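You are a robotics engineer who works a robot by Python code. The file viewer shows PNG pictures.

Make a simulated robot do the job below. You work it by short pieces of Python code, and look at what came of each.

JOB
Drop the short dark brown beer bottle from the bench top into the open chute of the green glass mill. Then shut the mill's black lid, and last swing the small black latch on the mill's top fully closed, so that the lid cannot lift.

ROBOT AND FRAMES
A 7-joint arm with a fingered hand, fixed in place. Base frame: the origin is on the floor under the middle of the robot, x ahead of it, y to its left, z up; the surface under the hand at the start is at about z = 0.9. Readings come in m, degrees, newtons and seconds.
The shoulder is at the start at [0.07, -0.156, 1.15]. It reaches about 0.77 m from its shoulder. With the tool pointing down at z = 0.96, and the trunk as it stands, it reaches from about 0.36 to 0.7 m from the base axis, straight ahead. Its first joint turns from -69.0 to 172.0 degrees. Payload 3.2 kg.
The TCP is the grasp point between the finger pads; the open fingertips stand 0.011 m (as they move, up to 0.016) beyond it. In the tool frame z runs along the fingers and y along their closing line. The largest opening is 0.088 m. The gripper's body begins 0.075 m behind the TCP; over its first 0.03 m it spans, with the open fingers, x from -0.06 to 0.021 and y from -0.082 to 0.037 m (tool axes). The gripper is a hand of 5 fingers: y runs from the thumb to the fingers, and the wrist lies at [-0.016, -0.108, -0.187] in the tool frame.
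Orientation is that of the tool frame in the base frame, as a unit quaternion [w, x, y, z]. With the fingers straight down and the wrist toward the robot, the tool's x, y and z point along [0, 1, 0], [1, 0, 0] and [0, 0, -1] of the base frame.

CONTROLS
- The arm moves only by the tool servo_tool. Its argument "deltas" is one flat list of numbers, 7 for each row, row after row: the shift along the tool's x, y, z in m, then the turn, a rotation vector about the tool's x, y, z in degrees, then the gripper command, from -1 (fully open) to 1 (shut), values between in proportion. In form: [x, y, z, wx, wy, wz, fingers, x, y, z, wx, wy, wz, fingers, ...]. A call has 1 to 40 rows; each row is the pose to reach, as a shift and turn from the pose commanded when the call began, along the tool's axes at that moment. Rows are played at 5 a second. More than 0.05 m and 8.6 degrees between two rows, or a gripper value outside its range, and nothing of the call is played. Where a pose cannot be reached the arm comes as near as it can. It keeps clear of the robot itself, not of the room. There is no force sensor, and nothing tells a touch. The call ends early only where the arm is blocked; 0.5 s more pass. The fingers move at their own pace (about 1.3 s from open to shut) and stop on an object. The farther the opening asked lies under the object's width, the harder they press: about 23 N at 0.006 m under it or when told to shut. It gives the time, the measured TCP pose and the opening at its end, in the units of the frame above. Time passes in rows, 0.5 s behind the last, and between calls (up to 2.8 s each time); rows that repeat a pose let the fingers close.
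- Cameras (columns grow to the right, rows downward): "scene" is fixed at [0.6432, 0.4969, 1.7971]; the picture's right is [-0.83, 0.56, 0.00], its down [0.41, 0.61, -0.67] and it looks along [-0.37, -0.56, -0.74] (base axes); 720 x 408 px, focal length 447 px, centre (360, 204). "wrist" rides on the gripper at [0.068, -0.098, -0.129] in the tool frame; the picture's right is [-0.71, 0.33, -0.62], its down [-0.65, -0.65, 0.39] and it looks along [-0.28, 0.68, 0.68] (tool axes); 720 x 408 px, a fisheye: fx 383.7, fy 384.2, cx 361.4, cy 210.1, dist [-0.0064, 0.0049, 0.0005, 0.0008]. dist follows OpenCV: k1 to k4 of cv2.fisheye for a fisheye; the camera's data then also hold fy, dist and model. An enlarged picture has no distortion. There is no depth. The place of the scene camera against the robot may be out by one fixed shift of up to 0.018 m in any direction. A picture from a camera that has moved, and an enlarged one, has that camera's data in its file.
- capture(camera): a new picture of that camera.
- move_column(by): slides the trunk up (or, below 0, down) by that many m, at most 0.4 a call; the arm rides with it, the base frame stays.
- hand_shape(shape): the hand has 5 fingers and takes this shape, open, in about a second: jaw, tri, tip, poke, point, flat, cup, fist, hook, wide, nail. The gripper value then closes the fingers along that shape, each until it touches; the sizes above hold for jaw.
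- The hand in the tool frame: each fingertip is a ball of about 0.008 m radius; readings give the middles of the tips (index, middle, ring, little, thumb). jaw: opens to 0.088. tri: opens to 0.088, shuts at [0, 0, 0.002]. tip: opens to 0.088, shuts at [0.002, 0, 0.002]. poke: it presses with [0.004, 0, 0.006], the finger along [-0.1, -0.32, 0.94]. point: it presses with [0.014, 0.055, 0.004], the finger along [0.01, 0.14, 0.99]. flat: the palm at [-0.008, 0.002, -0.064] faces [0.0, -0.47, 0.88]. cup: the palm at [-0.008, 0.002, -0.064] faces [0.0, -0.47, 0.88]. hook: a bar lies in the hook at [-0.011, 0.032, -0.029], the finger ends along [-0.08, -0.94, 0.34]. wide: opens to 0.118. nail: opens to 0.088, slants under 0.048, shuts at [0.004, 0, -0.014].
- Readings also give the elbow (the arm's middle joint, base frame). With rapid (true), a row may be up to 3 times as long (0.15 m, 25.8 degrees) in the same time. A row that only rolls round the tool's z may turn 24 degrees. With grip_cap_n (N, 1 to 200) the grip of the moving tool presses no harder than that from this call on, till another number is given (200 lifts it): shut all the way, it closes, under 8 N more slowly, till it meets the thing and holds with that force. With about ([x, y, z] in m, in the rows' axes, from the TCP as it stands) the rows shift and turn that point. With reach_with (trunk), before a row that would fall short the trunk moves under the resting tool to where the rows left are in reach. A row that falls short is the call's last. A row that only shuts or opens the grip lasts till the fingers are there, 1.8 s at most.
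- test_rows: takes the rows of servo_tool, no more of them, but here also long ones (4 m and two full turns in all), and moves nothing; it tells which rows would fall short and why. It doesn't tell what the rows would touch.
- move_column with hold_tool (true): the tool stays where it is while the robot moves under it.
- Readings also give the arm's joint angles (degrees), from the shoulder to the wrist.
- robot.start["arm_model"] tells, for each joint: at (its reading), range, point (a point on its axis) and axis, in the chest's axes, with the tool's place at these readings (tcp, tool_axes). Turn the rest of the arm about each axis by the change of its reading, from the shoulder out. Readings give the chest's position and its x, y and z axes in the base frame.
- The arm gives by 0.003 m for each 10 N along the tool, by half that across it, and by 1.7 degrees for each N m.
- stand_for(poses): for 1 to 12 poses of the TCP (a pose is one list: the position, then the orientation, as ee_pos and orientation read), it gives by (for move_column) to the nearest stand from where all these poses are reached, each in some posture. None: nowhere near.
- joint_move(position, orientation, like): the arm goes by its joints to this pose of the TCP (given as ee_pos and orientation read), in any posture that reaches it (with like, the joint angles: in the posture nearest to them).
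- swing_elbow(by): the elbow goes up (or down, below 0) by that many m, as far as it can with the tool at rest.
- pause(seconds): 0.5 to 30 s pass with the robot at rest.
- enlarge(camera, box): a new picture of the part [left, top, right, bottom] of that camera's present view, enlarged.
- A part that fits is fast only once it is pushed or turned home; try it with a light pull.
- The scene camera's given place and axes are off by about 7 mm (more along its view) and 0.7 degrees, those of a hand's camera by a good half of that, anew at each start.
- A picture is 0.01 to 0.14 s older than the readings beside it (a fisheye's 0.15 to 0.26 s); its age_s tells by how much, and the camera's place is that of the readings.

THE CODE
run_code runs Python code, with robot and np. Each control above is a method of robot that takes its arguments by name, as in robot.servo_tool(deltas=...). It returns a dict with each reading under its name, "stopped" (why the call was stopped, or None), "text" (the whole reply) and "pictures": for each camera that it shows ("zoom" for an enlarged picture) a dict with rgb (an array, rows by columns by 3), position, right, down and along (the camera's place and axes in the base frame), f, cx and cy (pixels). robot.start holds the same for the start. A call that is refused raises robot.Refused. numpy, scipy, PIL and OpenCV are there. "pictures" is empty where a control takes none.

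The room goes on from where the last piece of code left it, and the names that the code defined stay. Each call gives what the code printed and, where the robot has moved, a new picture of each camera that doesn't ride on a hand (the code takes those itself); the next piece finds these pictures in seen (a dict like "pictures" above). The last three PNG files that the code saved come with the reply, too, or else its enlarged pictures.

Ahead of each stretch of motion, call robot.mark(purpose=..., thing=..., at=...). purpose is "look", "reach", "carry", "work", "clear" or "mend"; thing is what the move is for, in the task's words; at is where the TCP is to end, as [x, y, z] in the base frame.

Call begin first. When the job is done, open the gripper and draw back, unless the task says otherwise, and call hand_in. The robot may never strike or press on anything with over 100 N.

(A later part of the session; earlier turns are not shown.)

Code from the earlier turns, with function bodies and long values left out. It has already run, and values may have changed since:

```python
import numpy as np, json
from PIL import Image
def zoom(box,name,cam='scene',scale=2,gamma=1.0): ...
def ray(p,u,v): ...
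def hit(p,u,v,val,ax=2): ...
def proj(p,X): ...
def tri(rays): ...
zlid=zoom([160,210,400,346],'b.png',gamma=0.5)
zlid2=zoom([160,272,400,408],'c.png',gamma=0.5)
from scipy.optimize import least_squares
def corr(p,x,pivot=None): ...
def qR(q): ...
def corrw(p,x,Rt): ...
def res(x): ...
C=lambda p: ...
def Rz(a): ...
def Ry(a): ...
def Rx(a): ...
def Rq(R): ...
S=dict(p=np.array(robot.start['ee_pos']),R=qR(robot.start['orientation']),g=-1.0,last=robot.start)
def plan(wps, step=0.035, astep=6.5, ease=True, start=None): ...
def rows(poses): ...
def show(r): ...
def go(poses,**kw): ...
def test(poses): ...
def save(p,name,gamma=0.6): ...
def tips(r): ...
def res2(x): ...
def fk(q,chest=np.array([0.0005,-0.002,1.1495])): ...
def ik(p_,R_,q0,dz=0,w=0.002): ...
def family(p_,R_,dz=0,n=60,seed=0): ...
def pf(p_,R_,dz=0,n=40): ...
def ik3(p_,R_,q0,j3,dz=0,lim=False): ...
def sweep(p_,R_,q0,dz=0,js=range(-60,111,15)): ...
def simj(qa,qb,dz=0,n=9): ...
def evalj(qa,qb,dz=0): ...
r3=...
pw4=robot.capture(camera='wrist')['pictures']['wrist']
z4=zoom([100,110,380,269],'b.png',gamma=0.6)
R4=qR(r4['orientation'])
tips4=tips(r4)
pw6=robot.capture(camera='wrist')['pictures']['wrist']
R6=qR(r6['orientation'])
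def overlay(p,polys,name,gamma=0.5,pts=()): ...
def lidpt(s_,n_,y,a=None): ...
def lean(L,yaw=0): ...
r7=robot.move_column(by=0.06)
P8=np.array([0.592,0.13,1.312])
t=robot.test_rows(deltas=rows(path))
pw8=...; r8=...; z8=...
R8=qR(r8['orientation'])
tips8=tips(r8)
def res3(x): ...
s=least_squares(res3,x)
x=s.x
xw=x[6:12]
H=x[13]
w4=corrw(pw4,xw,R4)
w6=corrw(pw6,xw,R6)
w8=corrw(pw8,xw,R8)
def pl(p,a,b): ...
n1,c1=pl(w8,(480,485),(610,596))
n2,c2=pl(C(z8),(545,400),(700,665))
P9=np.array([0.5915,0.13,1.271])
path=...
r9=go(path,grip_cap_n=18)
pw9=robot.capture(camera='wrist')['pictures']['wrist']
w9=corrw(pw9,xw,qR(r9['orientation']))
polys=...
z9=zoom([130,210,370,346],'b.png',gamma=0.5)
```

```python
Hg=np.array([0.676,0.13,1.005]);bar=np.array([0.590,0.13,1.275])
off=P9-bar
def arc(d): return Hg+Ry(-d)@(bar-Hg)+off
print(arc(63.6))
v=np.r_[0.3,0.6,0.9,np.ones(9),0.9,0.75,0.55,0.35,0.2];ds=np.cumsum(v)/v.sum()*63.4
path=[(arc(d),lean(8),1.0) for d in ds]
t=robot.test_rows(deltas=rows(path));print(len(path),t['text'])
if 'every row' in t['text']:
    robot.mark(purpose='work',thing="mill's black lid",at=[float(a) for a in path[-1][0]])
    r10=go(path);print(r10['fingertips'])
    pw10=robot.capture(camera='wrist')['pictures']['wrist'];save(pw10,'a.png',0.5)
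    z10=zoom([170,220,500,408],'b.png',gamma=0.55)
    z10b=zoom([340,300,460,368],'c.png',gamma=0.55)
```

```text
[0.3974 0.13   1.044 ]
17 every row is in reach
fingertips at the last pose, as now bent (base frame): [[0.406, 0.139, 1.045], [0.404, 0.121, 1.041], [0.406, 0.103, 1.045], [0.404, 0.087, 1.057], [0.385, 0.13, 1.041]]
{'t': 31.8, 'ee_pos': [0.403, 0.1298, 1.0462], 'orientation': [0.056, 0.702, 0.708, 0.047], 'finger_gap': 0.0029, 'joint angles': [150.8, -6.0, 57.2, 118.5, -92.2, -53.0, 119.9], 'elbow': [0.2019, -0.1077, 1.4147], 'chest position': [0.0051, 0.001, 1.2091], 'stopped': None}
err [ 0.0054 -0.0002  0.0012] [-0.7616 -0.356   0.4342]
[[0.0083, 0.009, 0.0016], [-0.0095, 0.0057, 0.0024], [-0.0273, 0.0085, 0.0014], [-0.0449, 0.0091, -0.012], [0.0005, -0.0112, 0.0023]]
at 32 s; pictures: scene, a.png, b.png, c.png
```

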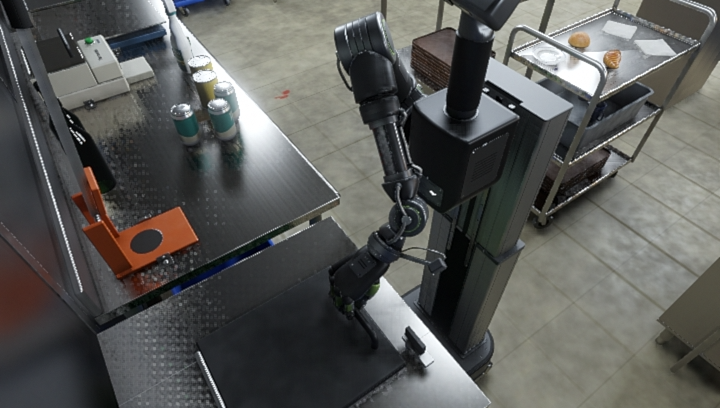

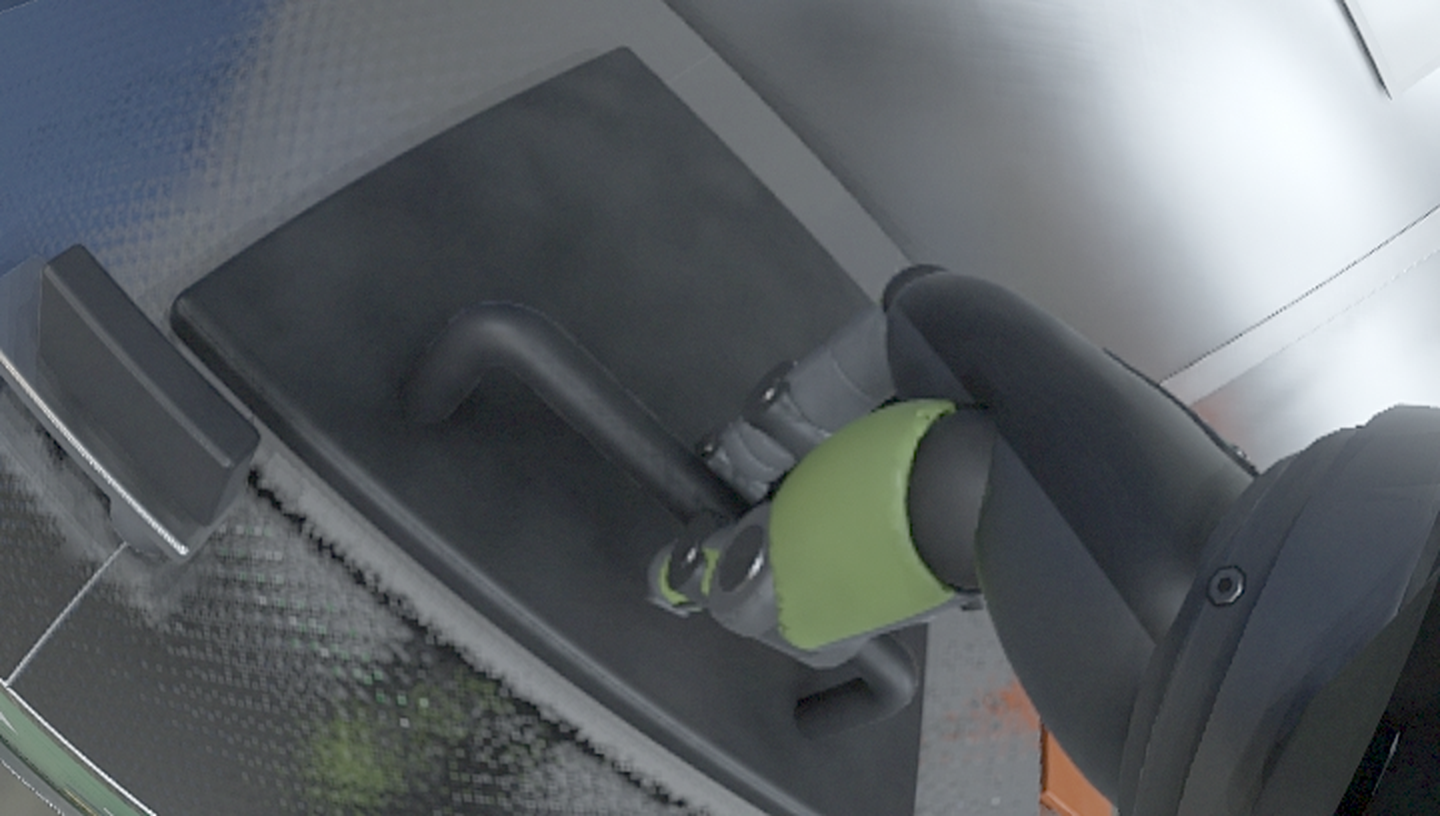

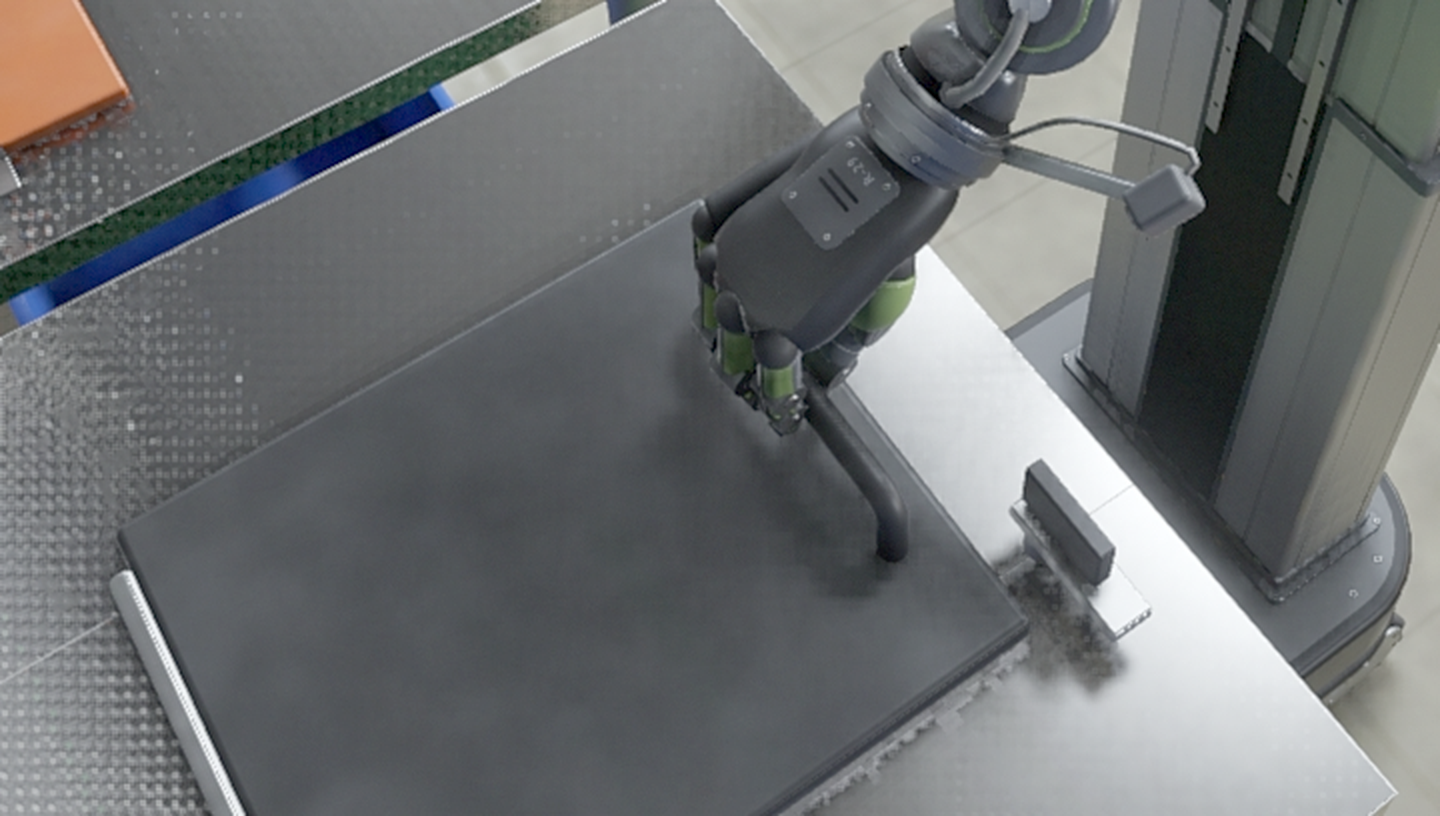

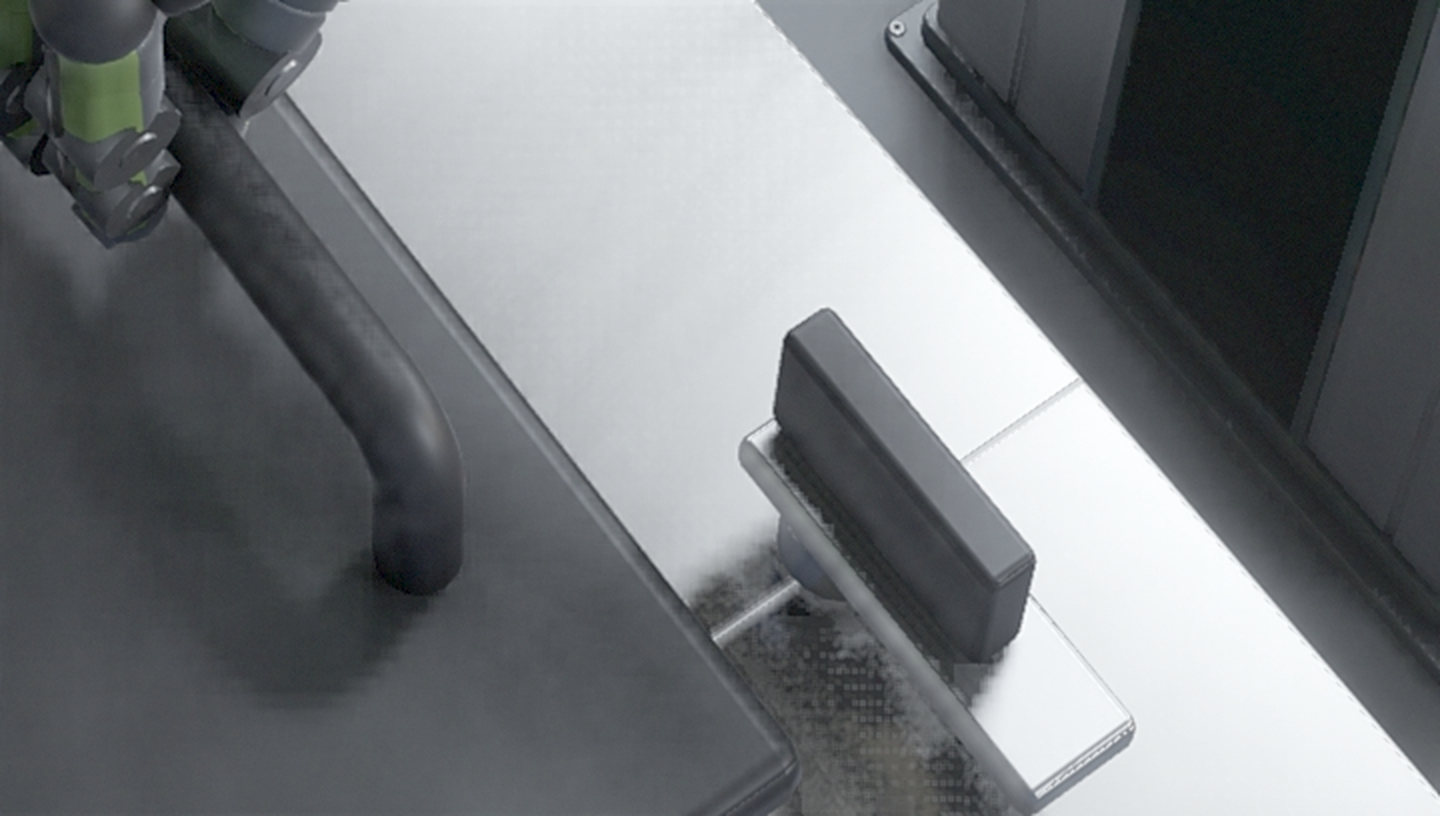

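```python
R10=qR(r10['orientation']);w10=corrw(pw10,xw,R10)
zw=robot.enlarge(camera='wrist',box=[0,100,320,310])['pictures']['zoom'];save(zw,'a.png',0.5)
zw=corrw(zw,xw,R10)
print('H',H)
print('lid front corner',tri([ray(w10,180/2,298/2),ray(C(z10b),788/2,750/2)]))
print('lid rear corner',hit(w10,626/2,46/2,0.261,1),hit(C(z10),121/2,532/2,0.001,1),hit(C(z10),700/2,200/2,0.001,1))
print('fin top far end',tri([ray(w10,63/2,254/2),ray(C(z10b),1015/2,570/2)]))
print('fin top near end',tri([ray(w10,246/2,452/2),ray(C(z10b),807/2,322/2)]))
print('plate corner',tri([ray(w10,243/2,488/2),ray(C(z10b),745/2,440/2)]))
print('seam end',hit(w10,6/2,684/2,H),hit(C(z10b),1082/2,380/2,H))
print('leg base',tri([ray(w10,428/2,400/2),ray(C(z10b),418/2,560/2)]))
print('bend',tri([ray(w10,500/2,335/2),ray(C(z10b),408/2,420/2)]))
```

```text
H 0.9979413325810855
lid front corner (array([0.3726, 0.2579, 1.0187]), [np.float64(9.021104748615243e-05), np.float64(9.021104748605924e-05)])
lid rear corner [0.6663 0.261  1.0134] [0.6691 0.001  1.0056] [0.3725 0.001  1.0136]
fin top far end (array([0.3395, 0.2645, 1.0516]), [np.float64(0.0007161217076913426), np.float64(0.0007161217076914381)])
fin top near end (array([0.3398, 0.2163, 1.0515]), [np.float64(0.000535644631107949), np.float64(0.0005356446311080164)])
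plate corner (array([0.349 , 0.2164, 1.0228]), [np.float64(0.00017425939942134508), np.float64(0.0001742593994212895)])
seam end [0.291  0.2302 0.9979] [0.2889 0.2306 0.9979]
leg base (array([0.4012, 0.2012, 1.0188]), [np.float64(0.0010631181550840299), np.float64(0.0010631181550841441)])
bend (array([0.3992, 0.1969, 1.0534]), [np.float64(0.0007385826179702325), np.float64(0.0007385826179702002)])
at 32 s; pictures: a.png
```

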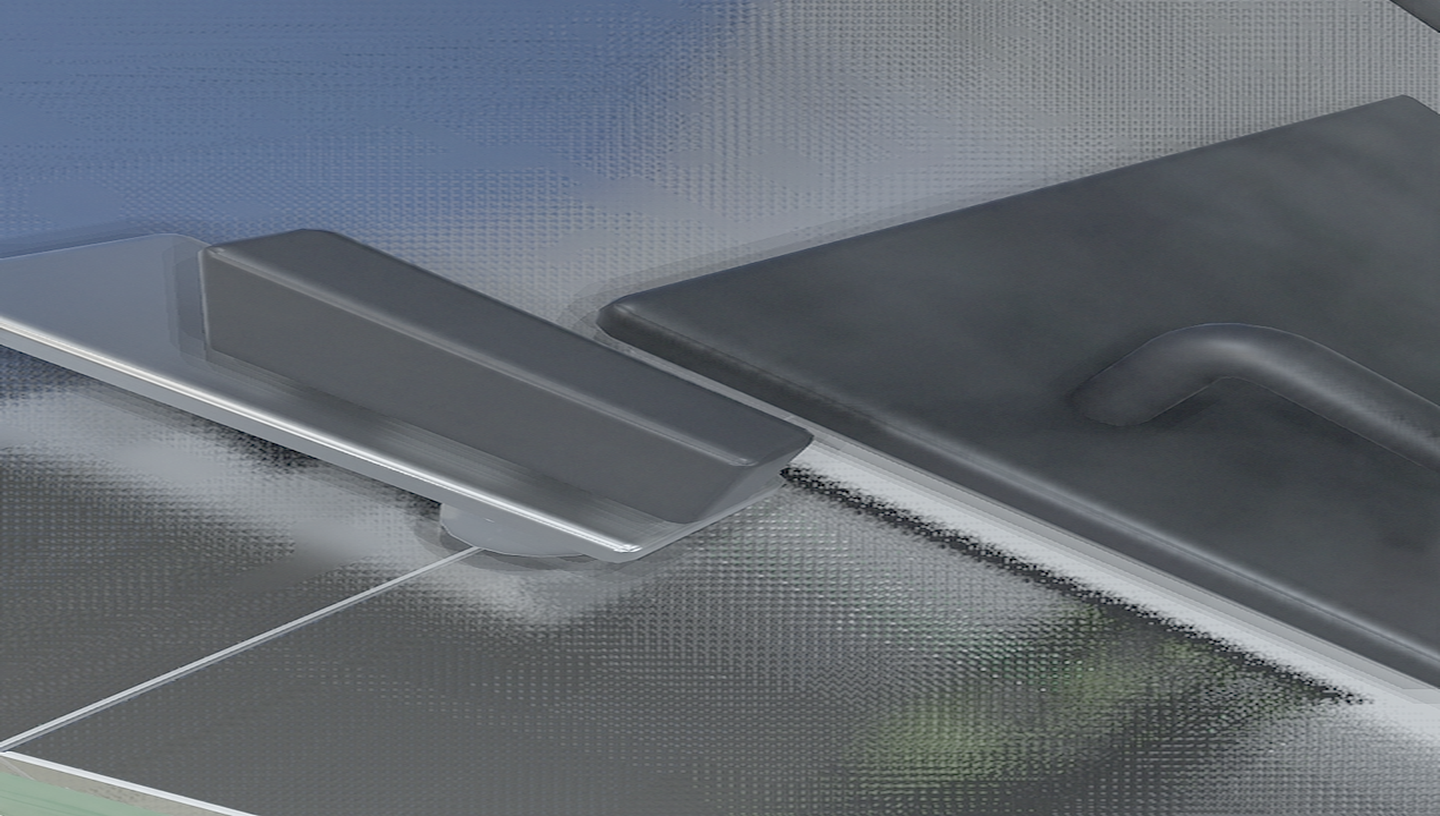

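```python
P11=np.array([0.4005,0.13,1.036])
robot.mark(purpose='work',thing="mill's black lid",at=list(P11))
r11=go([(np.array([0.3995,0.13,1.0405]),lean(8),1.0),(P11,lean(8),1.0)]);print(r11['fingertips'])
R11=qR(r11['orientation'])
pw11=robot.capture(camera='wrist')['pictures']['wrist'];save(pw11,'a.png',0.5)
zw11=robot.enlarge(camera='wrist',box=[0,80,320,290])['pictures']['zoom'];save(zw11,'b.png',0.5)
z11=zoom([340,320,460,388],'c.png',gamma=0.55)
```

```text
{'t': 32.4, 'ee_pos': [0.4047, 0.13, 1.042], 'orientation': [0.056, 0.701, 0.709, 0.049], 'finger_gap': 0.0028, 'joint angles': [150.1, -6.9, 56.3, 117.9, -93.1, -52.3, 120.7], 'elbow': [0.205, -0.1029, 1.414], 'chest position': [0.003, 0.0002, 1.2102], 'stopped': None}
err [0.0042 0.     0.006 ] [-0.6112 -0.5177  0.6072]
[[0.007, 0.0078, 0.0006], [-0.0095, 0.0035, 0.002], [-0.0282, 0.0066, 0.0013], [-0.0442, 0.0093, -0.0122], [-0.0009, -0.0106, 0.0024]]
at 32 s; pictures: scene, a.png, b.png, c.png
```

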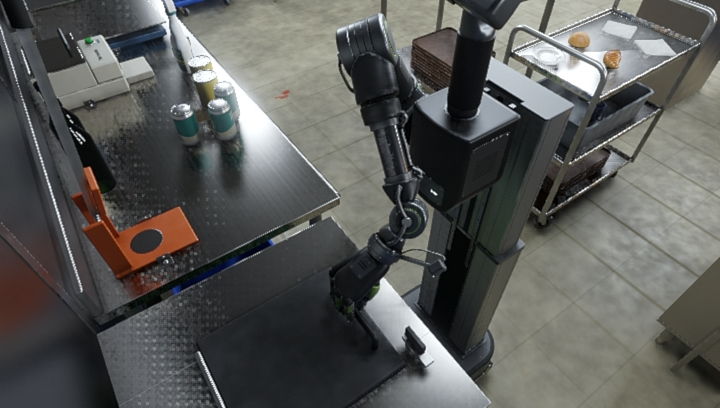

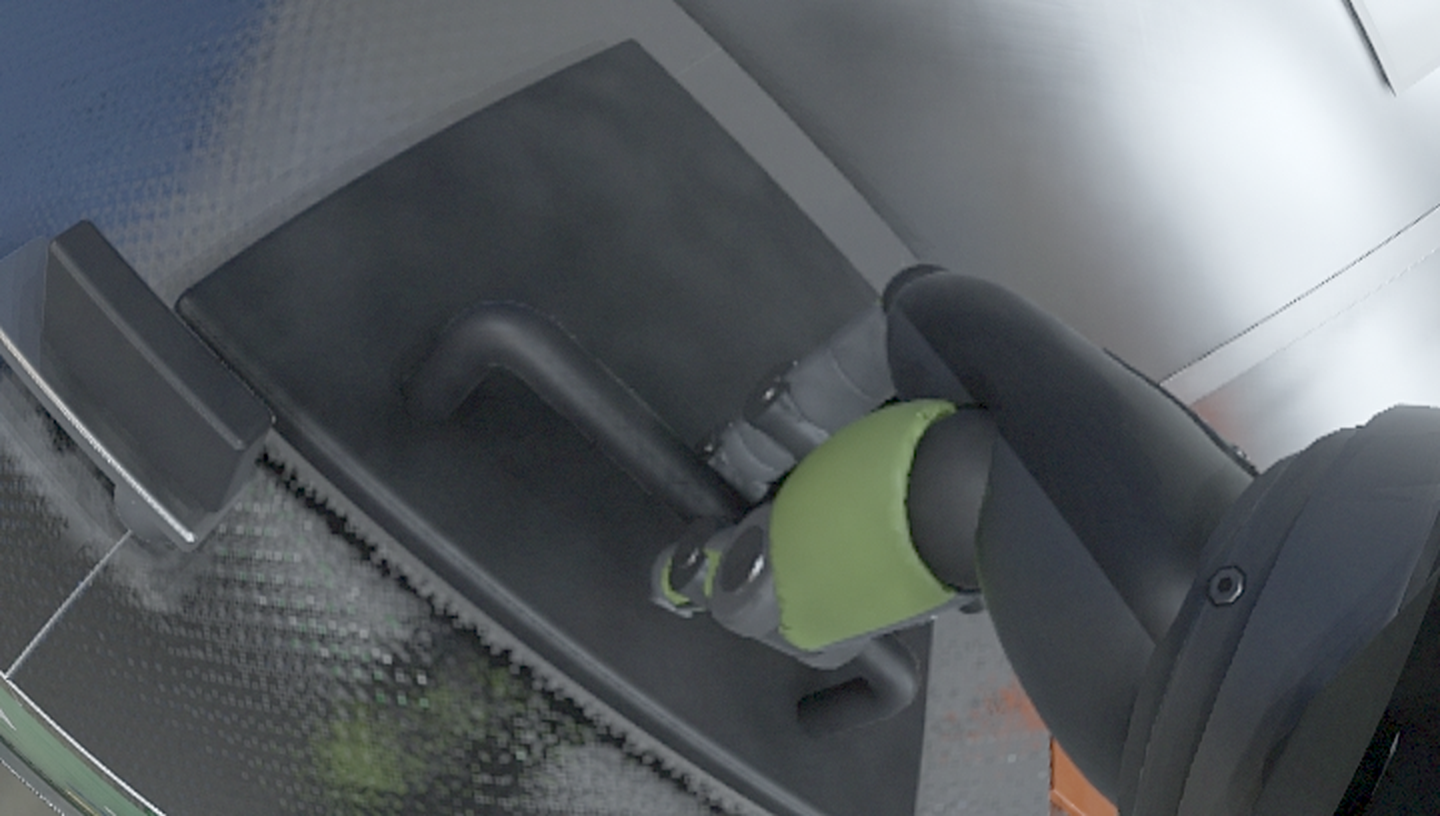

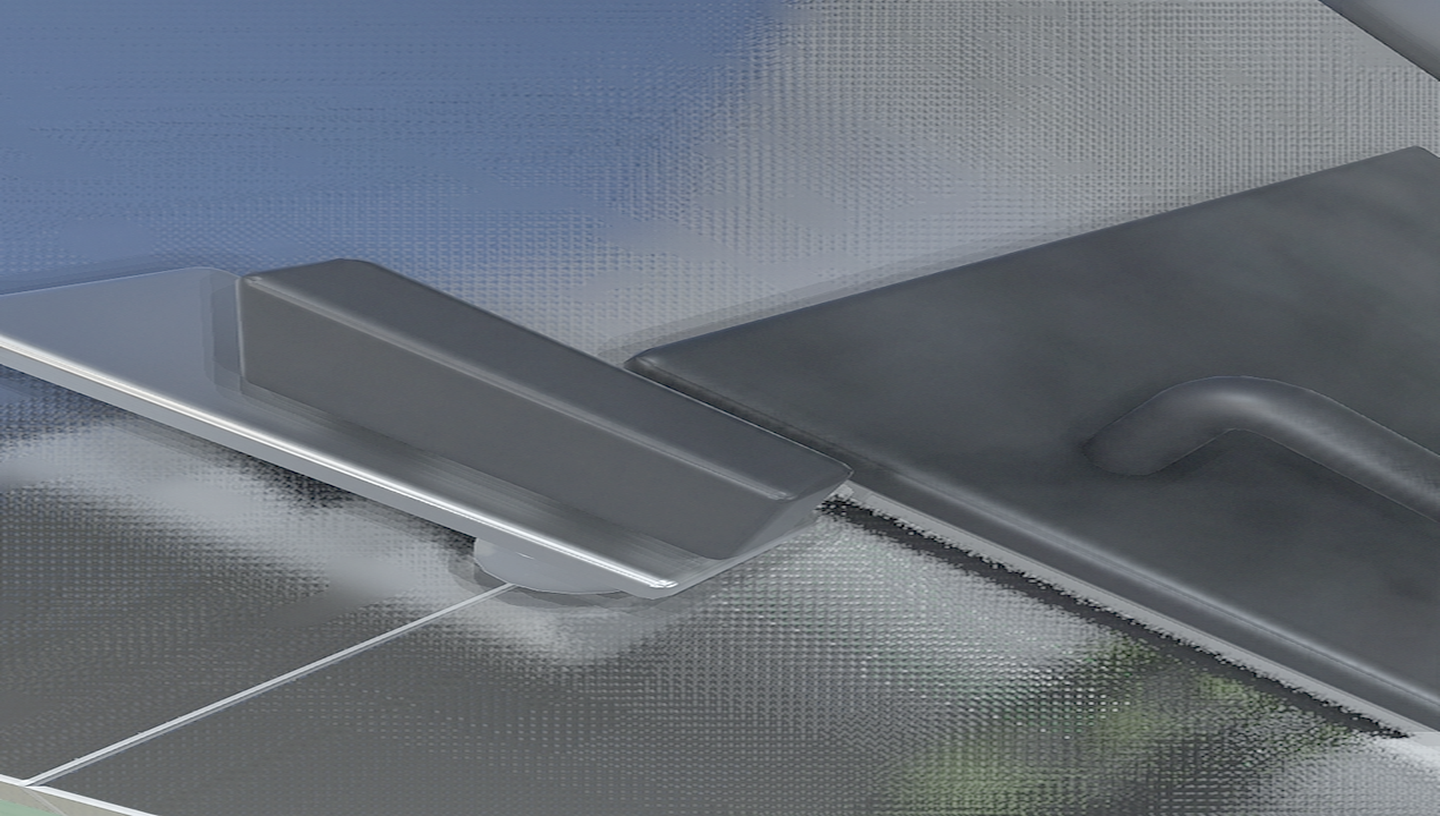

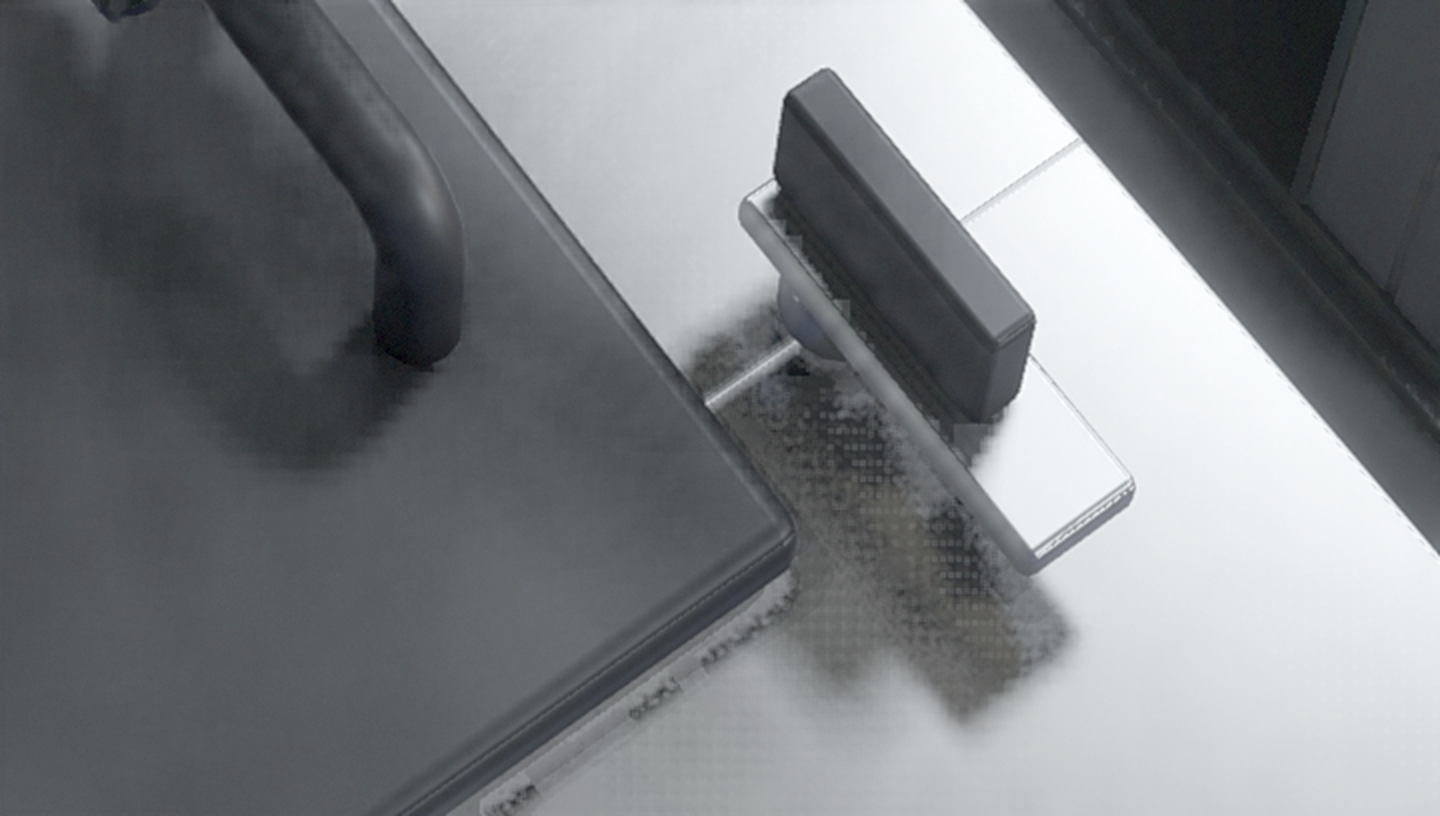

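```python
c=robot.capture(camera='wrist');print(c['text'])
pw12=c['pictures']['wrist'];print(pw12['position'],pw11['position'],pw10['position'])
save(pw12,'a.png',0.5)
z12=zoom([340,320,460,388],'c.png',gamma=0.55)
w11=corrw(pw11,xw,R11)
print('lid front corner',tri([ray(w11,184/2,297/2),ray(C(z11),784/2,522/2)]))
print('fin top far end',tri([ray(w11,69/2,232/2),ray(C(z11),1015/2,330/2)]))
print('fin top near end',tri([ray(w11,257/2,436/2),ray(C(z11),807/2,82/2)]))
```

```text
taken
[0.2871 0.1981 1.1545] [0.2871 0.1981 1.1545] [0.288  0.1984 1.1581]
lid front corner (array([0.3733, 0.2578, 1.0153]), [np.float64(0.0001424092195327722), np.float64(0.00014240921953273427)])
fin top far end (array([0.3401, 0.2648, 1.0528]), [np.float64(0.0008070097692285664), np.float64(0.0008070097692286683)])
fin top near end (array([0.3403, 0.2163, 1.0524]), [np.float64(0.000873938496033821), np.float64(0.0008739384960338504)])
at 32 s; pictures: a.png, c.png
```

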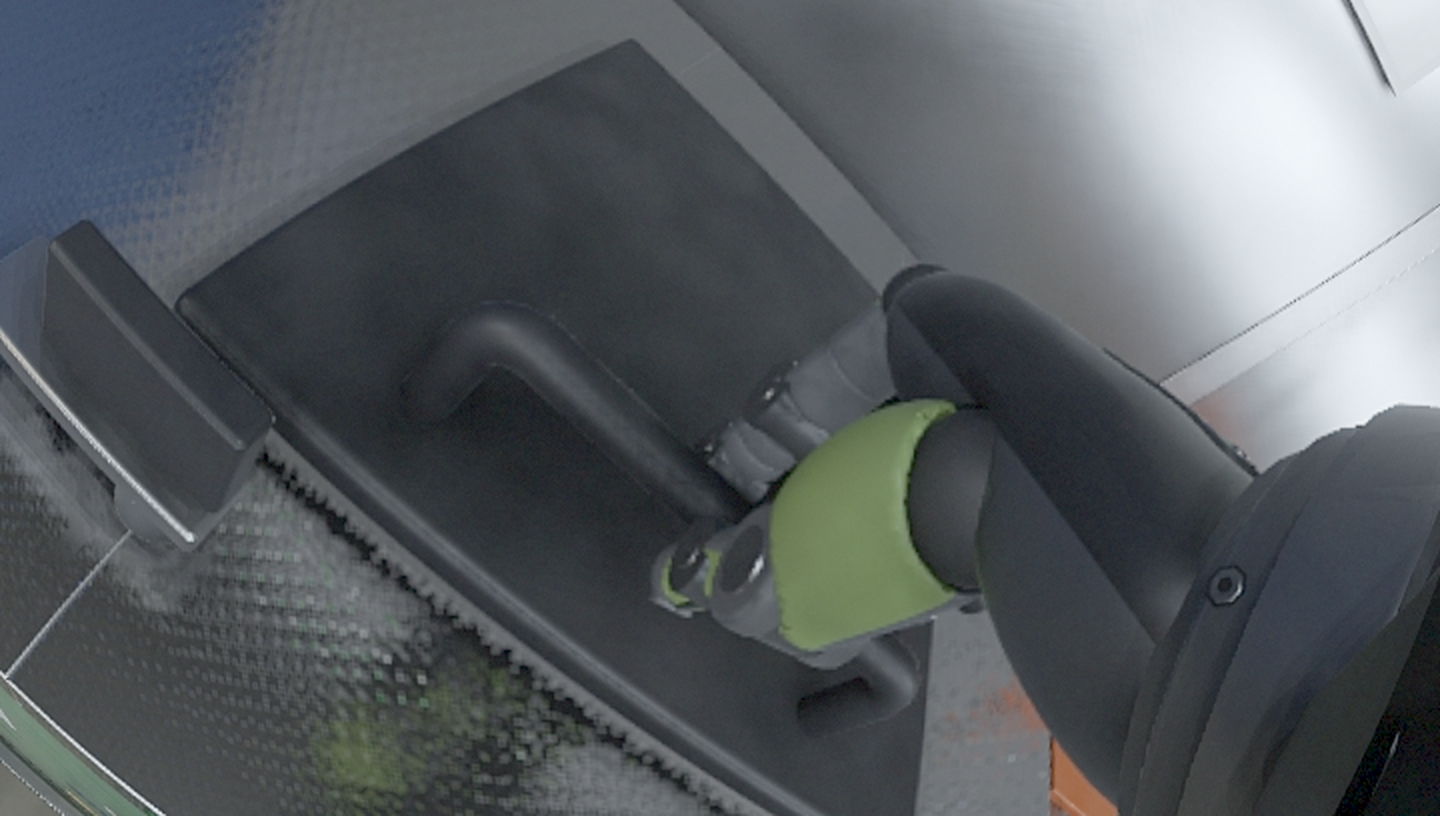

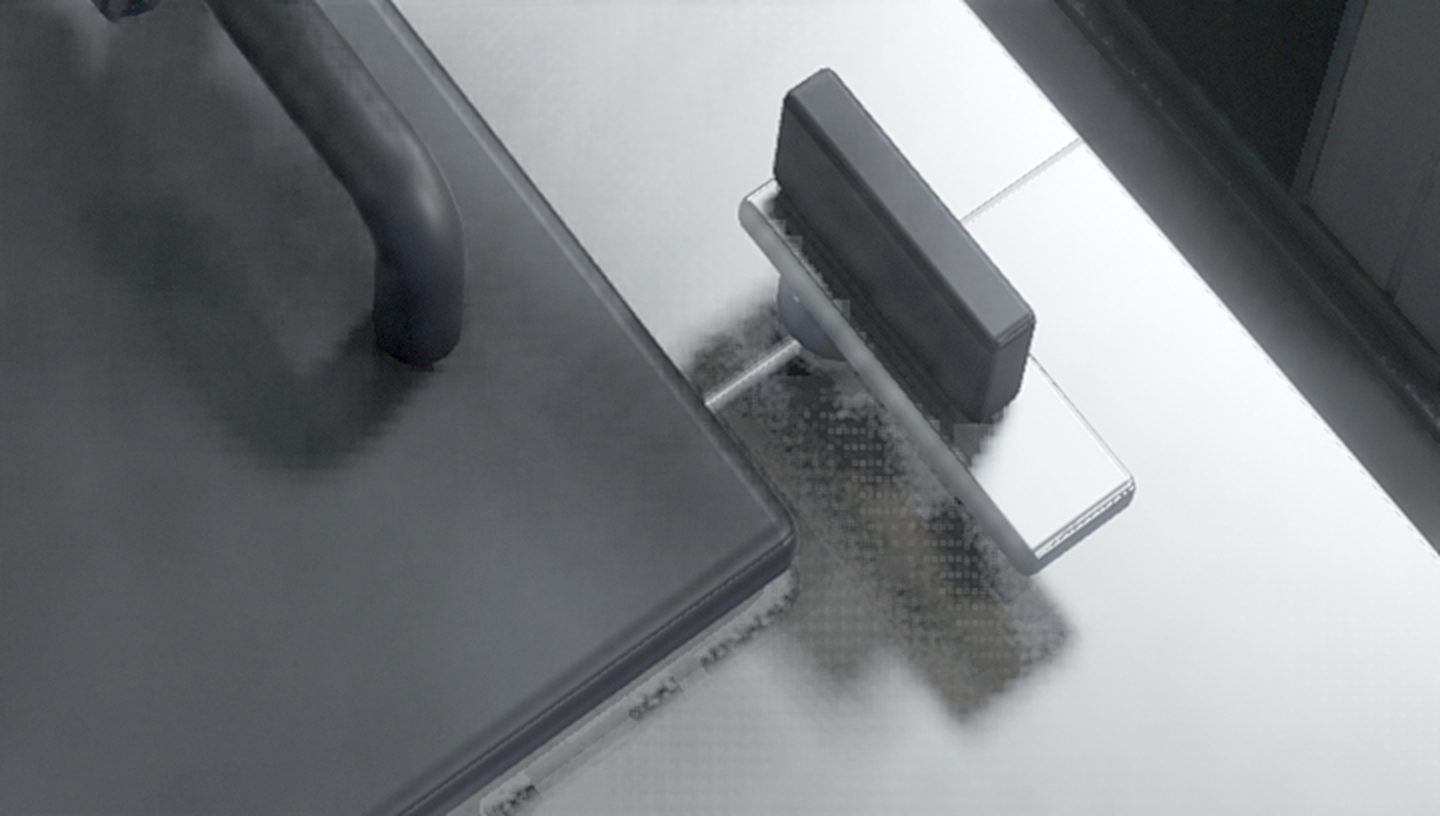

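```python
Z=C(z11)
for n,uv in dict(p1=(741,203),p2=(1034,560),p3=(1135,484)).items(): print(n,hit(Z,uv[0]/2,uv[1]/2,1.0225))
for n,uv in dict(f1=(785,97),f2=(829,68),f3=(996,345),f4=(1036,317)).items(): print(n,hit(Z,uv[0]/2,uv[1]/2,1.0515))
pts_=[hit(Z,u/2,v/2,H) for u,v in((779,305),(787,328),(806,349),(838,360))]+[hit(zw,u/2,v/2,H) for u,v in((442,522),(470,543),(520,555),(575,557))]
pts_=np.array(pts_);print(pts_)
sc=least_squares(lambda c:np.hypot(pts_[:,0]-c[0],pts_[:,1]-c[1])-c[2],[0.34,0.23,0.01]);print(sc.x,sc.fun)
piv=np.array([0.3398,0.231])
th=np.array([0.0004,-0.0528,0.0019])
def latch_pose(phi,d,yaw,L=6,r=0.025,z=1.037):
    f=np.radians(phi);c=piv+r*np.array([np.sin(f),np.cos(f)])+d*np.array([-np.cos(f),np.sin(f)])
    R_=lean(L,yaw);return (np.r_[c,z]-R_@th,R_,-1.0)
for yaw in(25,35,45,60):
    pre=latch_pose(0,0.023,yaw)
    pth=[(np.array([0.403,0.13,1.041]),lean(8),0.1)]
    pth+=plan([([0.402,0.135,1.085],lean(8,2),0.0),([0.378,0.22,1.10],lean(7,yaw*0.6),-0.8),(pre[0]+[0,0,0.042],pre[1],-1),pre],start=pth[0],step=0.03)
    n0=len(pth)
    pth+=[latch_pose(f,0.0145,yaw) for f in np.linspace(0,95,9)]
    print(yaw,n0,len(pth),robot.test_rows(deltas=rows(pth))['text'])
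```

```text
p1 [0.3496 0.2165 1.0225]
p2 [0.3486 0.2855 1.0225]
p3 [0.3287 0.2851 1.0225]
f1 [0.3438 0.2168 1.0515]
f2 [0.3354 0.2168 1.0515]
f3 [0.3428 0.2652 1.0515]
f4 [0.3351 0.2652 1.0515]
[[0.3466 0.225  0.9979]
 [0.3479 0.2287 0.9979]
 [0.3476 0.2331 0.9979]
 [0.3446 0.2373 0.9979]
 [0.3712 0.2775 0.9979]
 [0.3712 0.2737 0.9979]
 [0.374  0.2698 0.9979]
 [0.3786 0.2666 0.9979]]
[0.3635 0.2492 0.0252] [ 0.0044  0.0006 -0.0025 -0.0028  0.0041  0.0005 -0.0021 -0.0022]
25 11 20 every row is in reach
fingertips at the last pose, as now bent (base frame): [[0.418, 0.276, 1.044], [0.422, 0.259, 1.041], [0.432, 0.243, 1.044], [0.439, 0.229, 1.057], [0.404, 0.261, 1.041]]
35 12 21 every row is in reach
fingertips at the last pose, as now bent (base frame): [[0.412, 0.284, 1.044], [0.419, 0.268, 1.041], [0.431, 0.255, 1.044], [0.441, 0.242, 1.057], [0.4, 0.268, 1.041]]
45 13 22 every row is in reach
fingertips at the last pose, as now bent (base frame): [[0.404, 0.291, 1.044], [0.414, 0.277, 1.041], [0.428, 0.266, 1.044], [0.44, 0.255, 1.057], [0.396, 0.273, 1.041]]
60 15 24 every row is in reach
fingertips at the last pose, as now bent (base frame): [[0.391, 0.3, 1.044], [0.404, 0.288, 1.041], [0.421, 0.281, 1.044], [0.435, 0.274, 1.057], [0.387, 0.28, 1.041]]
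at 32 s; pictures: scene
```

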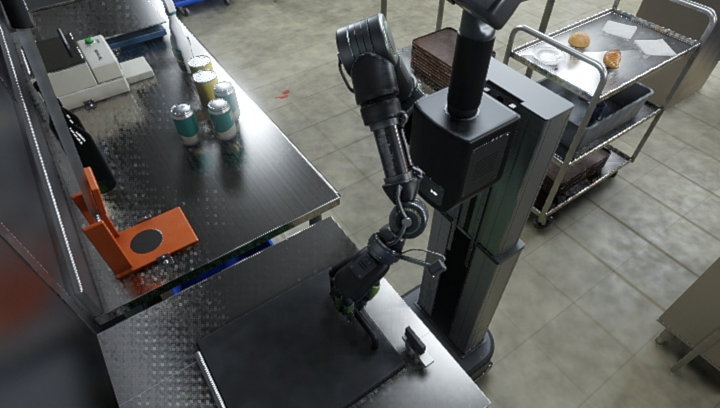

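```python
piv=np.array([0.3394,0.231]);yaw=35
pre=latch_pose(0,0.022,yaw)
robot.mark(purpose='clear',thing="mill's black lid",at=[0.402,0.135,1.085])
p0=(np.array([0.403,0.13,1.041]),lean(8),0.1)
up=(np.array([0.403,0.132,1.075]),lean(8,1),0.0)
ra=go([(p0[0],p0[1],0.6),(p0[0],p0[1],0.1),(p0[0],p0[1],0.1),(p0[0]+[0,0,0.004],p0[1],0.1),(p0[0]+[0,0.001,0.018],p0[1],0.05),up],grip_cap_n=200)
robot.mark(purpose='reach',thing='small black latch',at=[float(a) for a in pre[0]])
pth=plan([([0.397,0.16,1.098],lean(8,8),-0.4),([0.378,0.23,1.102],lean(7,yaw*0.7),-1),(pre[0]+[0,0,0.042],pre[1],-1),pre],step=0.028)
r13=go(pth);print(r13['fingertips'],tips(r13)[4])
R13=qR(r13['orientation'])
pw13=robot.capture(camera='wrist')['pictures']['wrist'];w13=corrw(pw13,xw,R13)
def latch_polys(phi):
    f=np.radians(phi);u=np.array([np.sin(f),np.cos(f)]);v=np.array([-np.cos(f),np.sin(f)])
    P=lambda a,b,z:np.r_[piv+a*u+b*v,z]
    return [[P(-0.0145,-0.0045,1.0515),P(0.034,-0.0045,1.0515),P(0.034,0.0045,1.0515),P(-0.0145,0.0045,1.0515),P(-0.0145,-0.0045,1.0515)],
            [P(-0.0145,-0.0105,1.0225),P(0.0545,-0.0105,1.0225),P(0.0545,0.0105,1.0225),P(-0.0145,0.0105,1.0225),P(-0.0145,-0.0105,1.0225)]]
overlay(w13,latch_polys(0),'a.png',pts=tips(r13))
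z13=zoom([320,300,500,402],'b.png',gamma=0.55)
overlay(C(z13),latch_polys(0),'b.png',pts=tips(r13))
```

```text
{'t': 35.7, 'ee_pos': [0.4036, 0.134, 1.0746], 'orientation': [0.05, 0.698, 0.713, 0.05], 'finger_gap': 0.0436, 'joint angles': [152.5, -2.6, 58.6, 117.1, -87.9, -53.3, 113.3], 'elbow': [0.1955, -0.1208, 1.4227], 'chest position': [0.0011, 0.0006, 1.2102], 'stopped': None}
err [ 0.0006  0.002  -0.0004] [-0.0838 -0.1085  0.2121]
{'t': 38.2, 'ee_pos': [0.3597, 0.2878, 1.0427], 'orientation': [0.024, 0.463, 0.885, 0.046], 'finger_gap': 0.0869, 'joint angles': [134.5, -15.7, 66.8, 97.6, -97.7, -43.4, 91.0], 'elbow': [0.2445, -0.0639, 1.3617], 'chest position': [0.001, 0.001, 1.2101], 'stopped': None}
err [-0.0008  0.0021 -0.0017] [-0.0247  0.047  -0.2335]
[[0.0085, 0.0485, -0.0012], [-0.0094, 0.0521, 0.0037], [-0.0281, 0.0521, -0.0019], [-0.0466, 0.0469, -0.0195], [0.0, -0.052, 0.0028]] [0.3175 0.2585 1.0345]
at 38 s; pictures: scene, a.png, b.png
```

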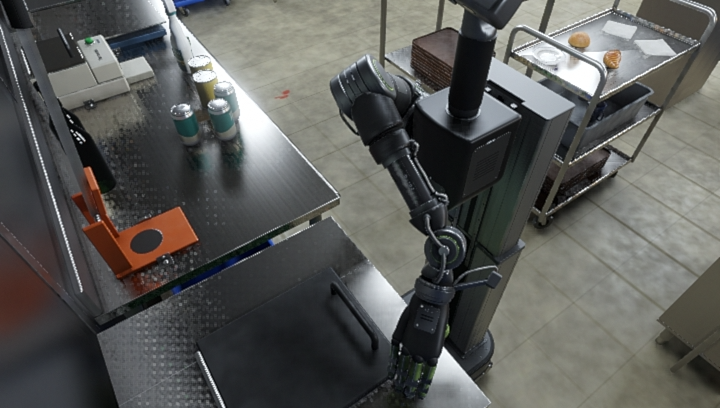

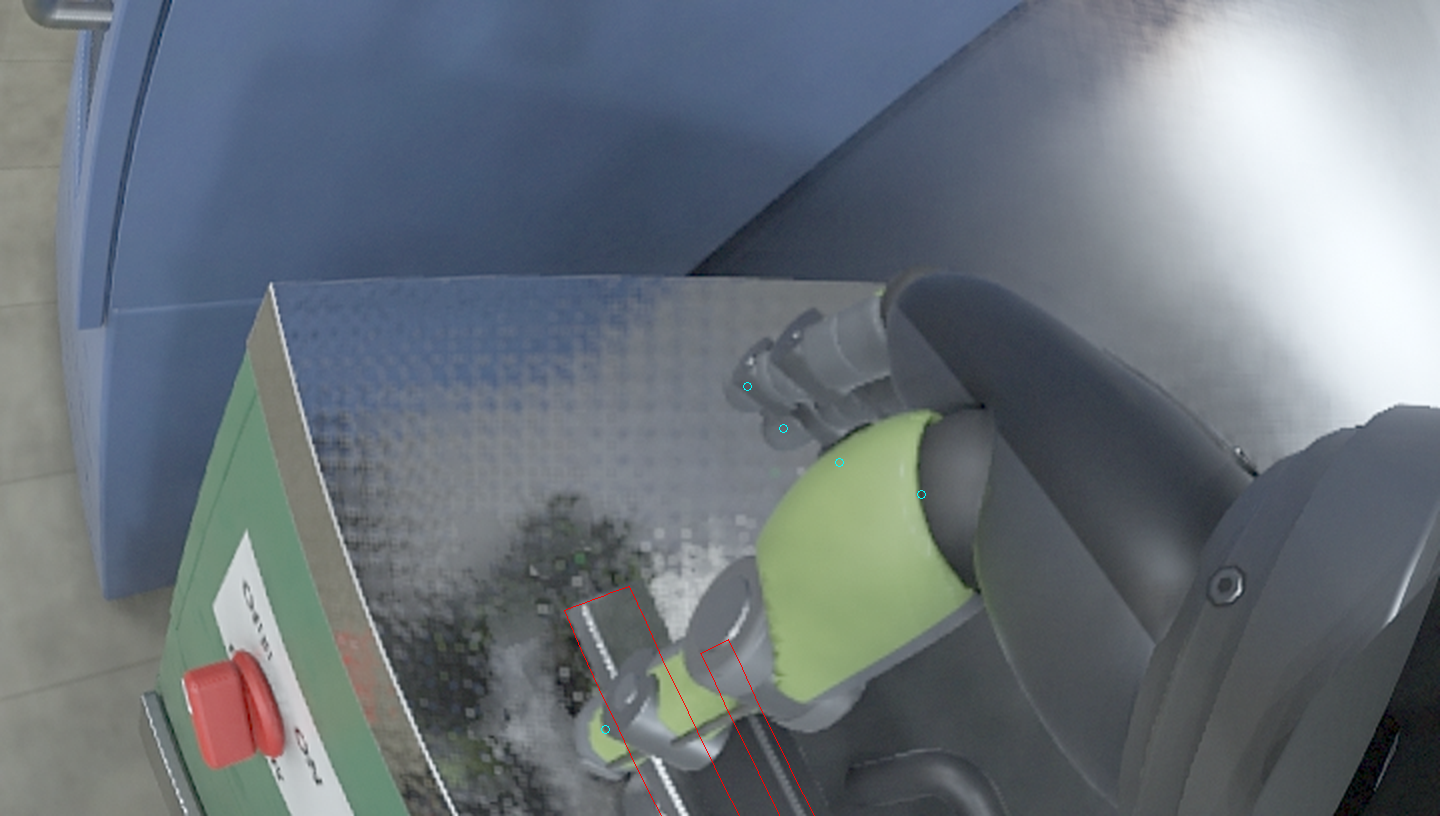

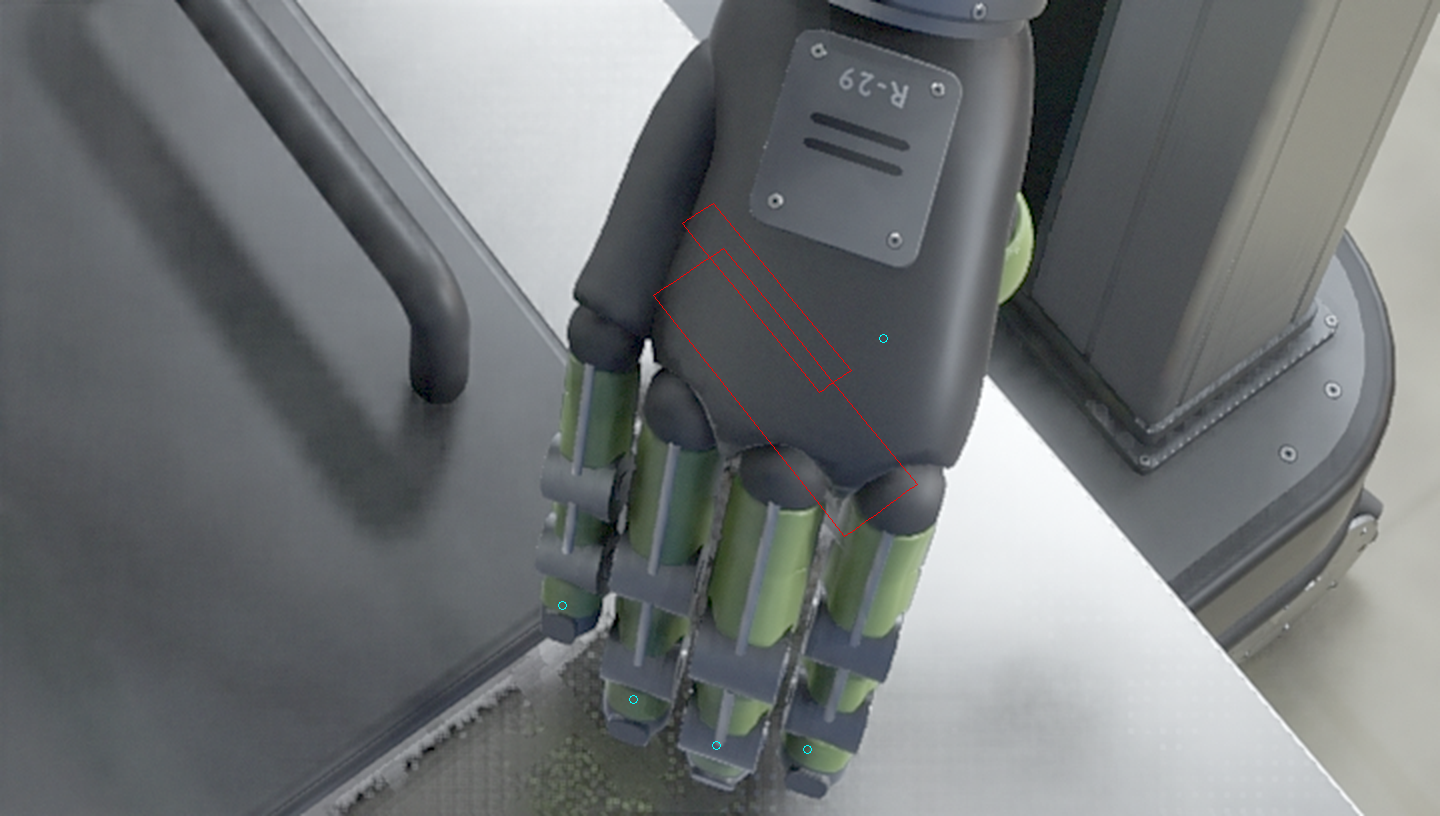

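```python
print('corner wrist',hit(w13,272/2,285/2,H),'scene',hit(C(z10),1396/2,793/2,H))
print('front edge',hit(w13,455/2,812/2,H),'side edge',hit(w13,860/2,281/2,H))
print('plate edge',hit(w13,585/2,606/2,1.022),hit(w13,686/2,812/2,1.022))
print('fin edge',hit(w13,755/2,722/2,1.051),hit(w13,803/2,812/2,1.051))
print('before: plate edge',hit(w11,5/2,342/2,1.022),hit(w11,190/2,540/2,1.022),'fin edge',hit(w11,54/2,246/2,1.051),hit(w11,235/2,444/2,1.051), 'front',hit(w11,6/2,676/2,H))
z13b=zoom([340,320,460,388],'b.png',gamma=0.55)
a=np.hstack([z11['rgb'][:250,:330],z13b['rgb'][:250,:330]]);Image.fromarray((255*(a/255.)**0.5).astype(np.uint8)).resize((1320,500),Image.LANCZOS).save('b.png')
zw13=robot.enlarge(camera='wrist',box=[230,260,490,408])['pictures']['zoom'];save(zw13,'a.png',0.55)
```

```text
corner wrist [0.2933 0.3922 0.9979] scene [0.2887 0.3914 0.9979]
front edge [0.2942 0.2525 0.9979] side edge [0.6141 0.3981 0.9979]
plate edge [0.3353 0.2849 1.022 ] [0.3361 0.2305 1.022 ]
fin edge [0.3409 0.2466 1.051 ] [0.3419 0.2236 1.051 ]
before: plate edge [0.3312 0.2707 1.022 ] [0.3319 0.2165 1.022 ] fin edge [0.3377 0.2645 1.051 ] [0.3378 0.2174 1.051 ] front [0.2917 0.2305 0.9979]
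at 38 s; pictures: b.png, a.png
```

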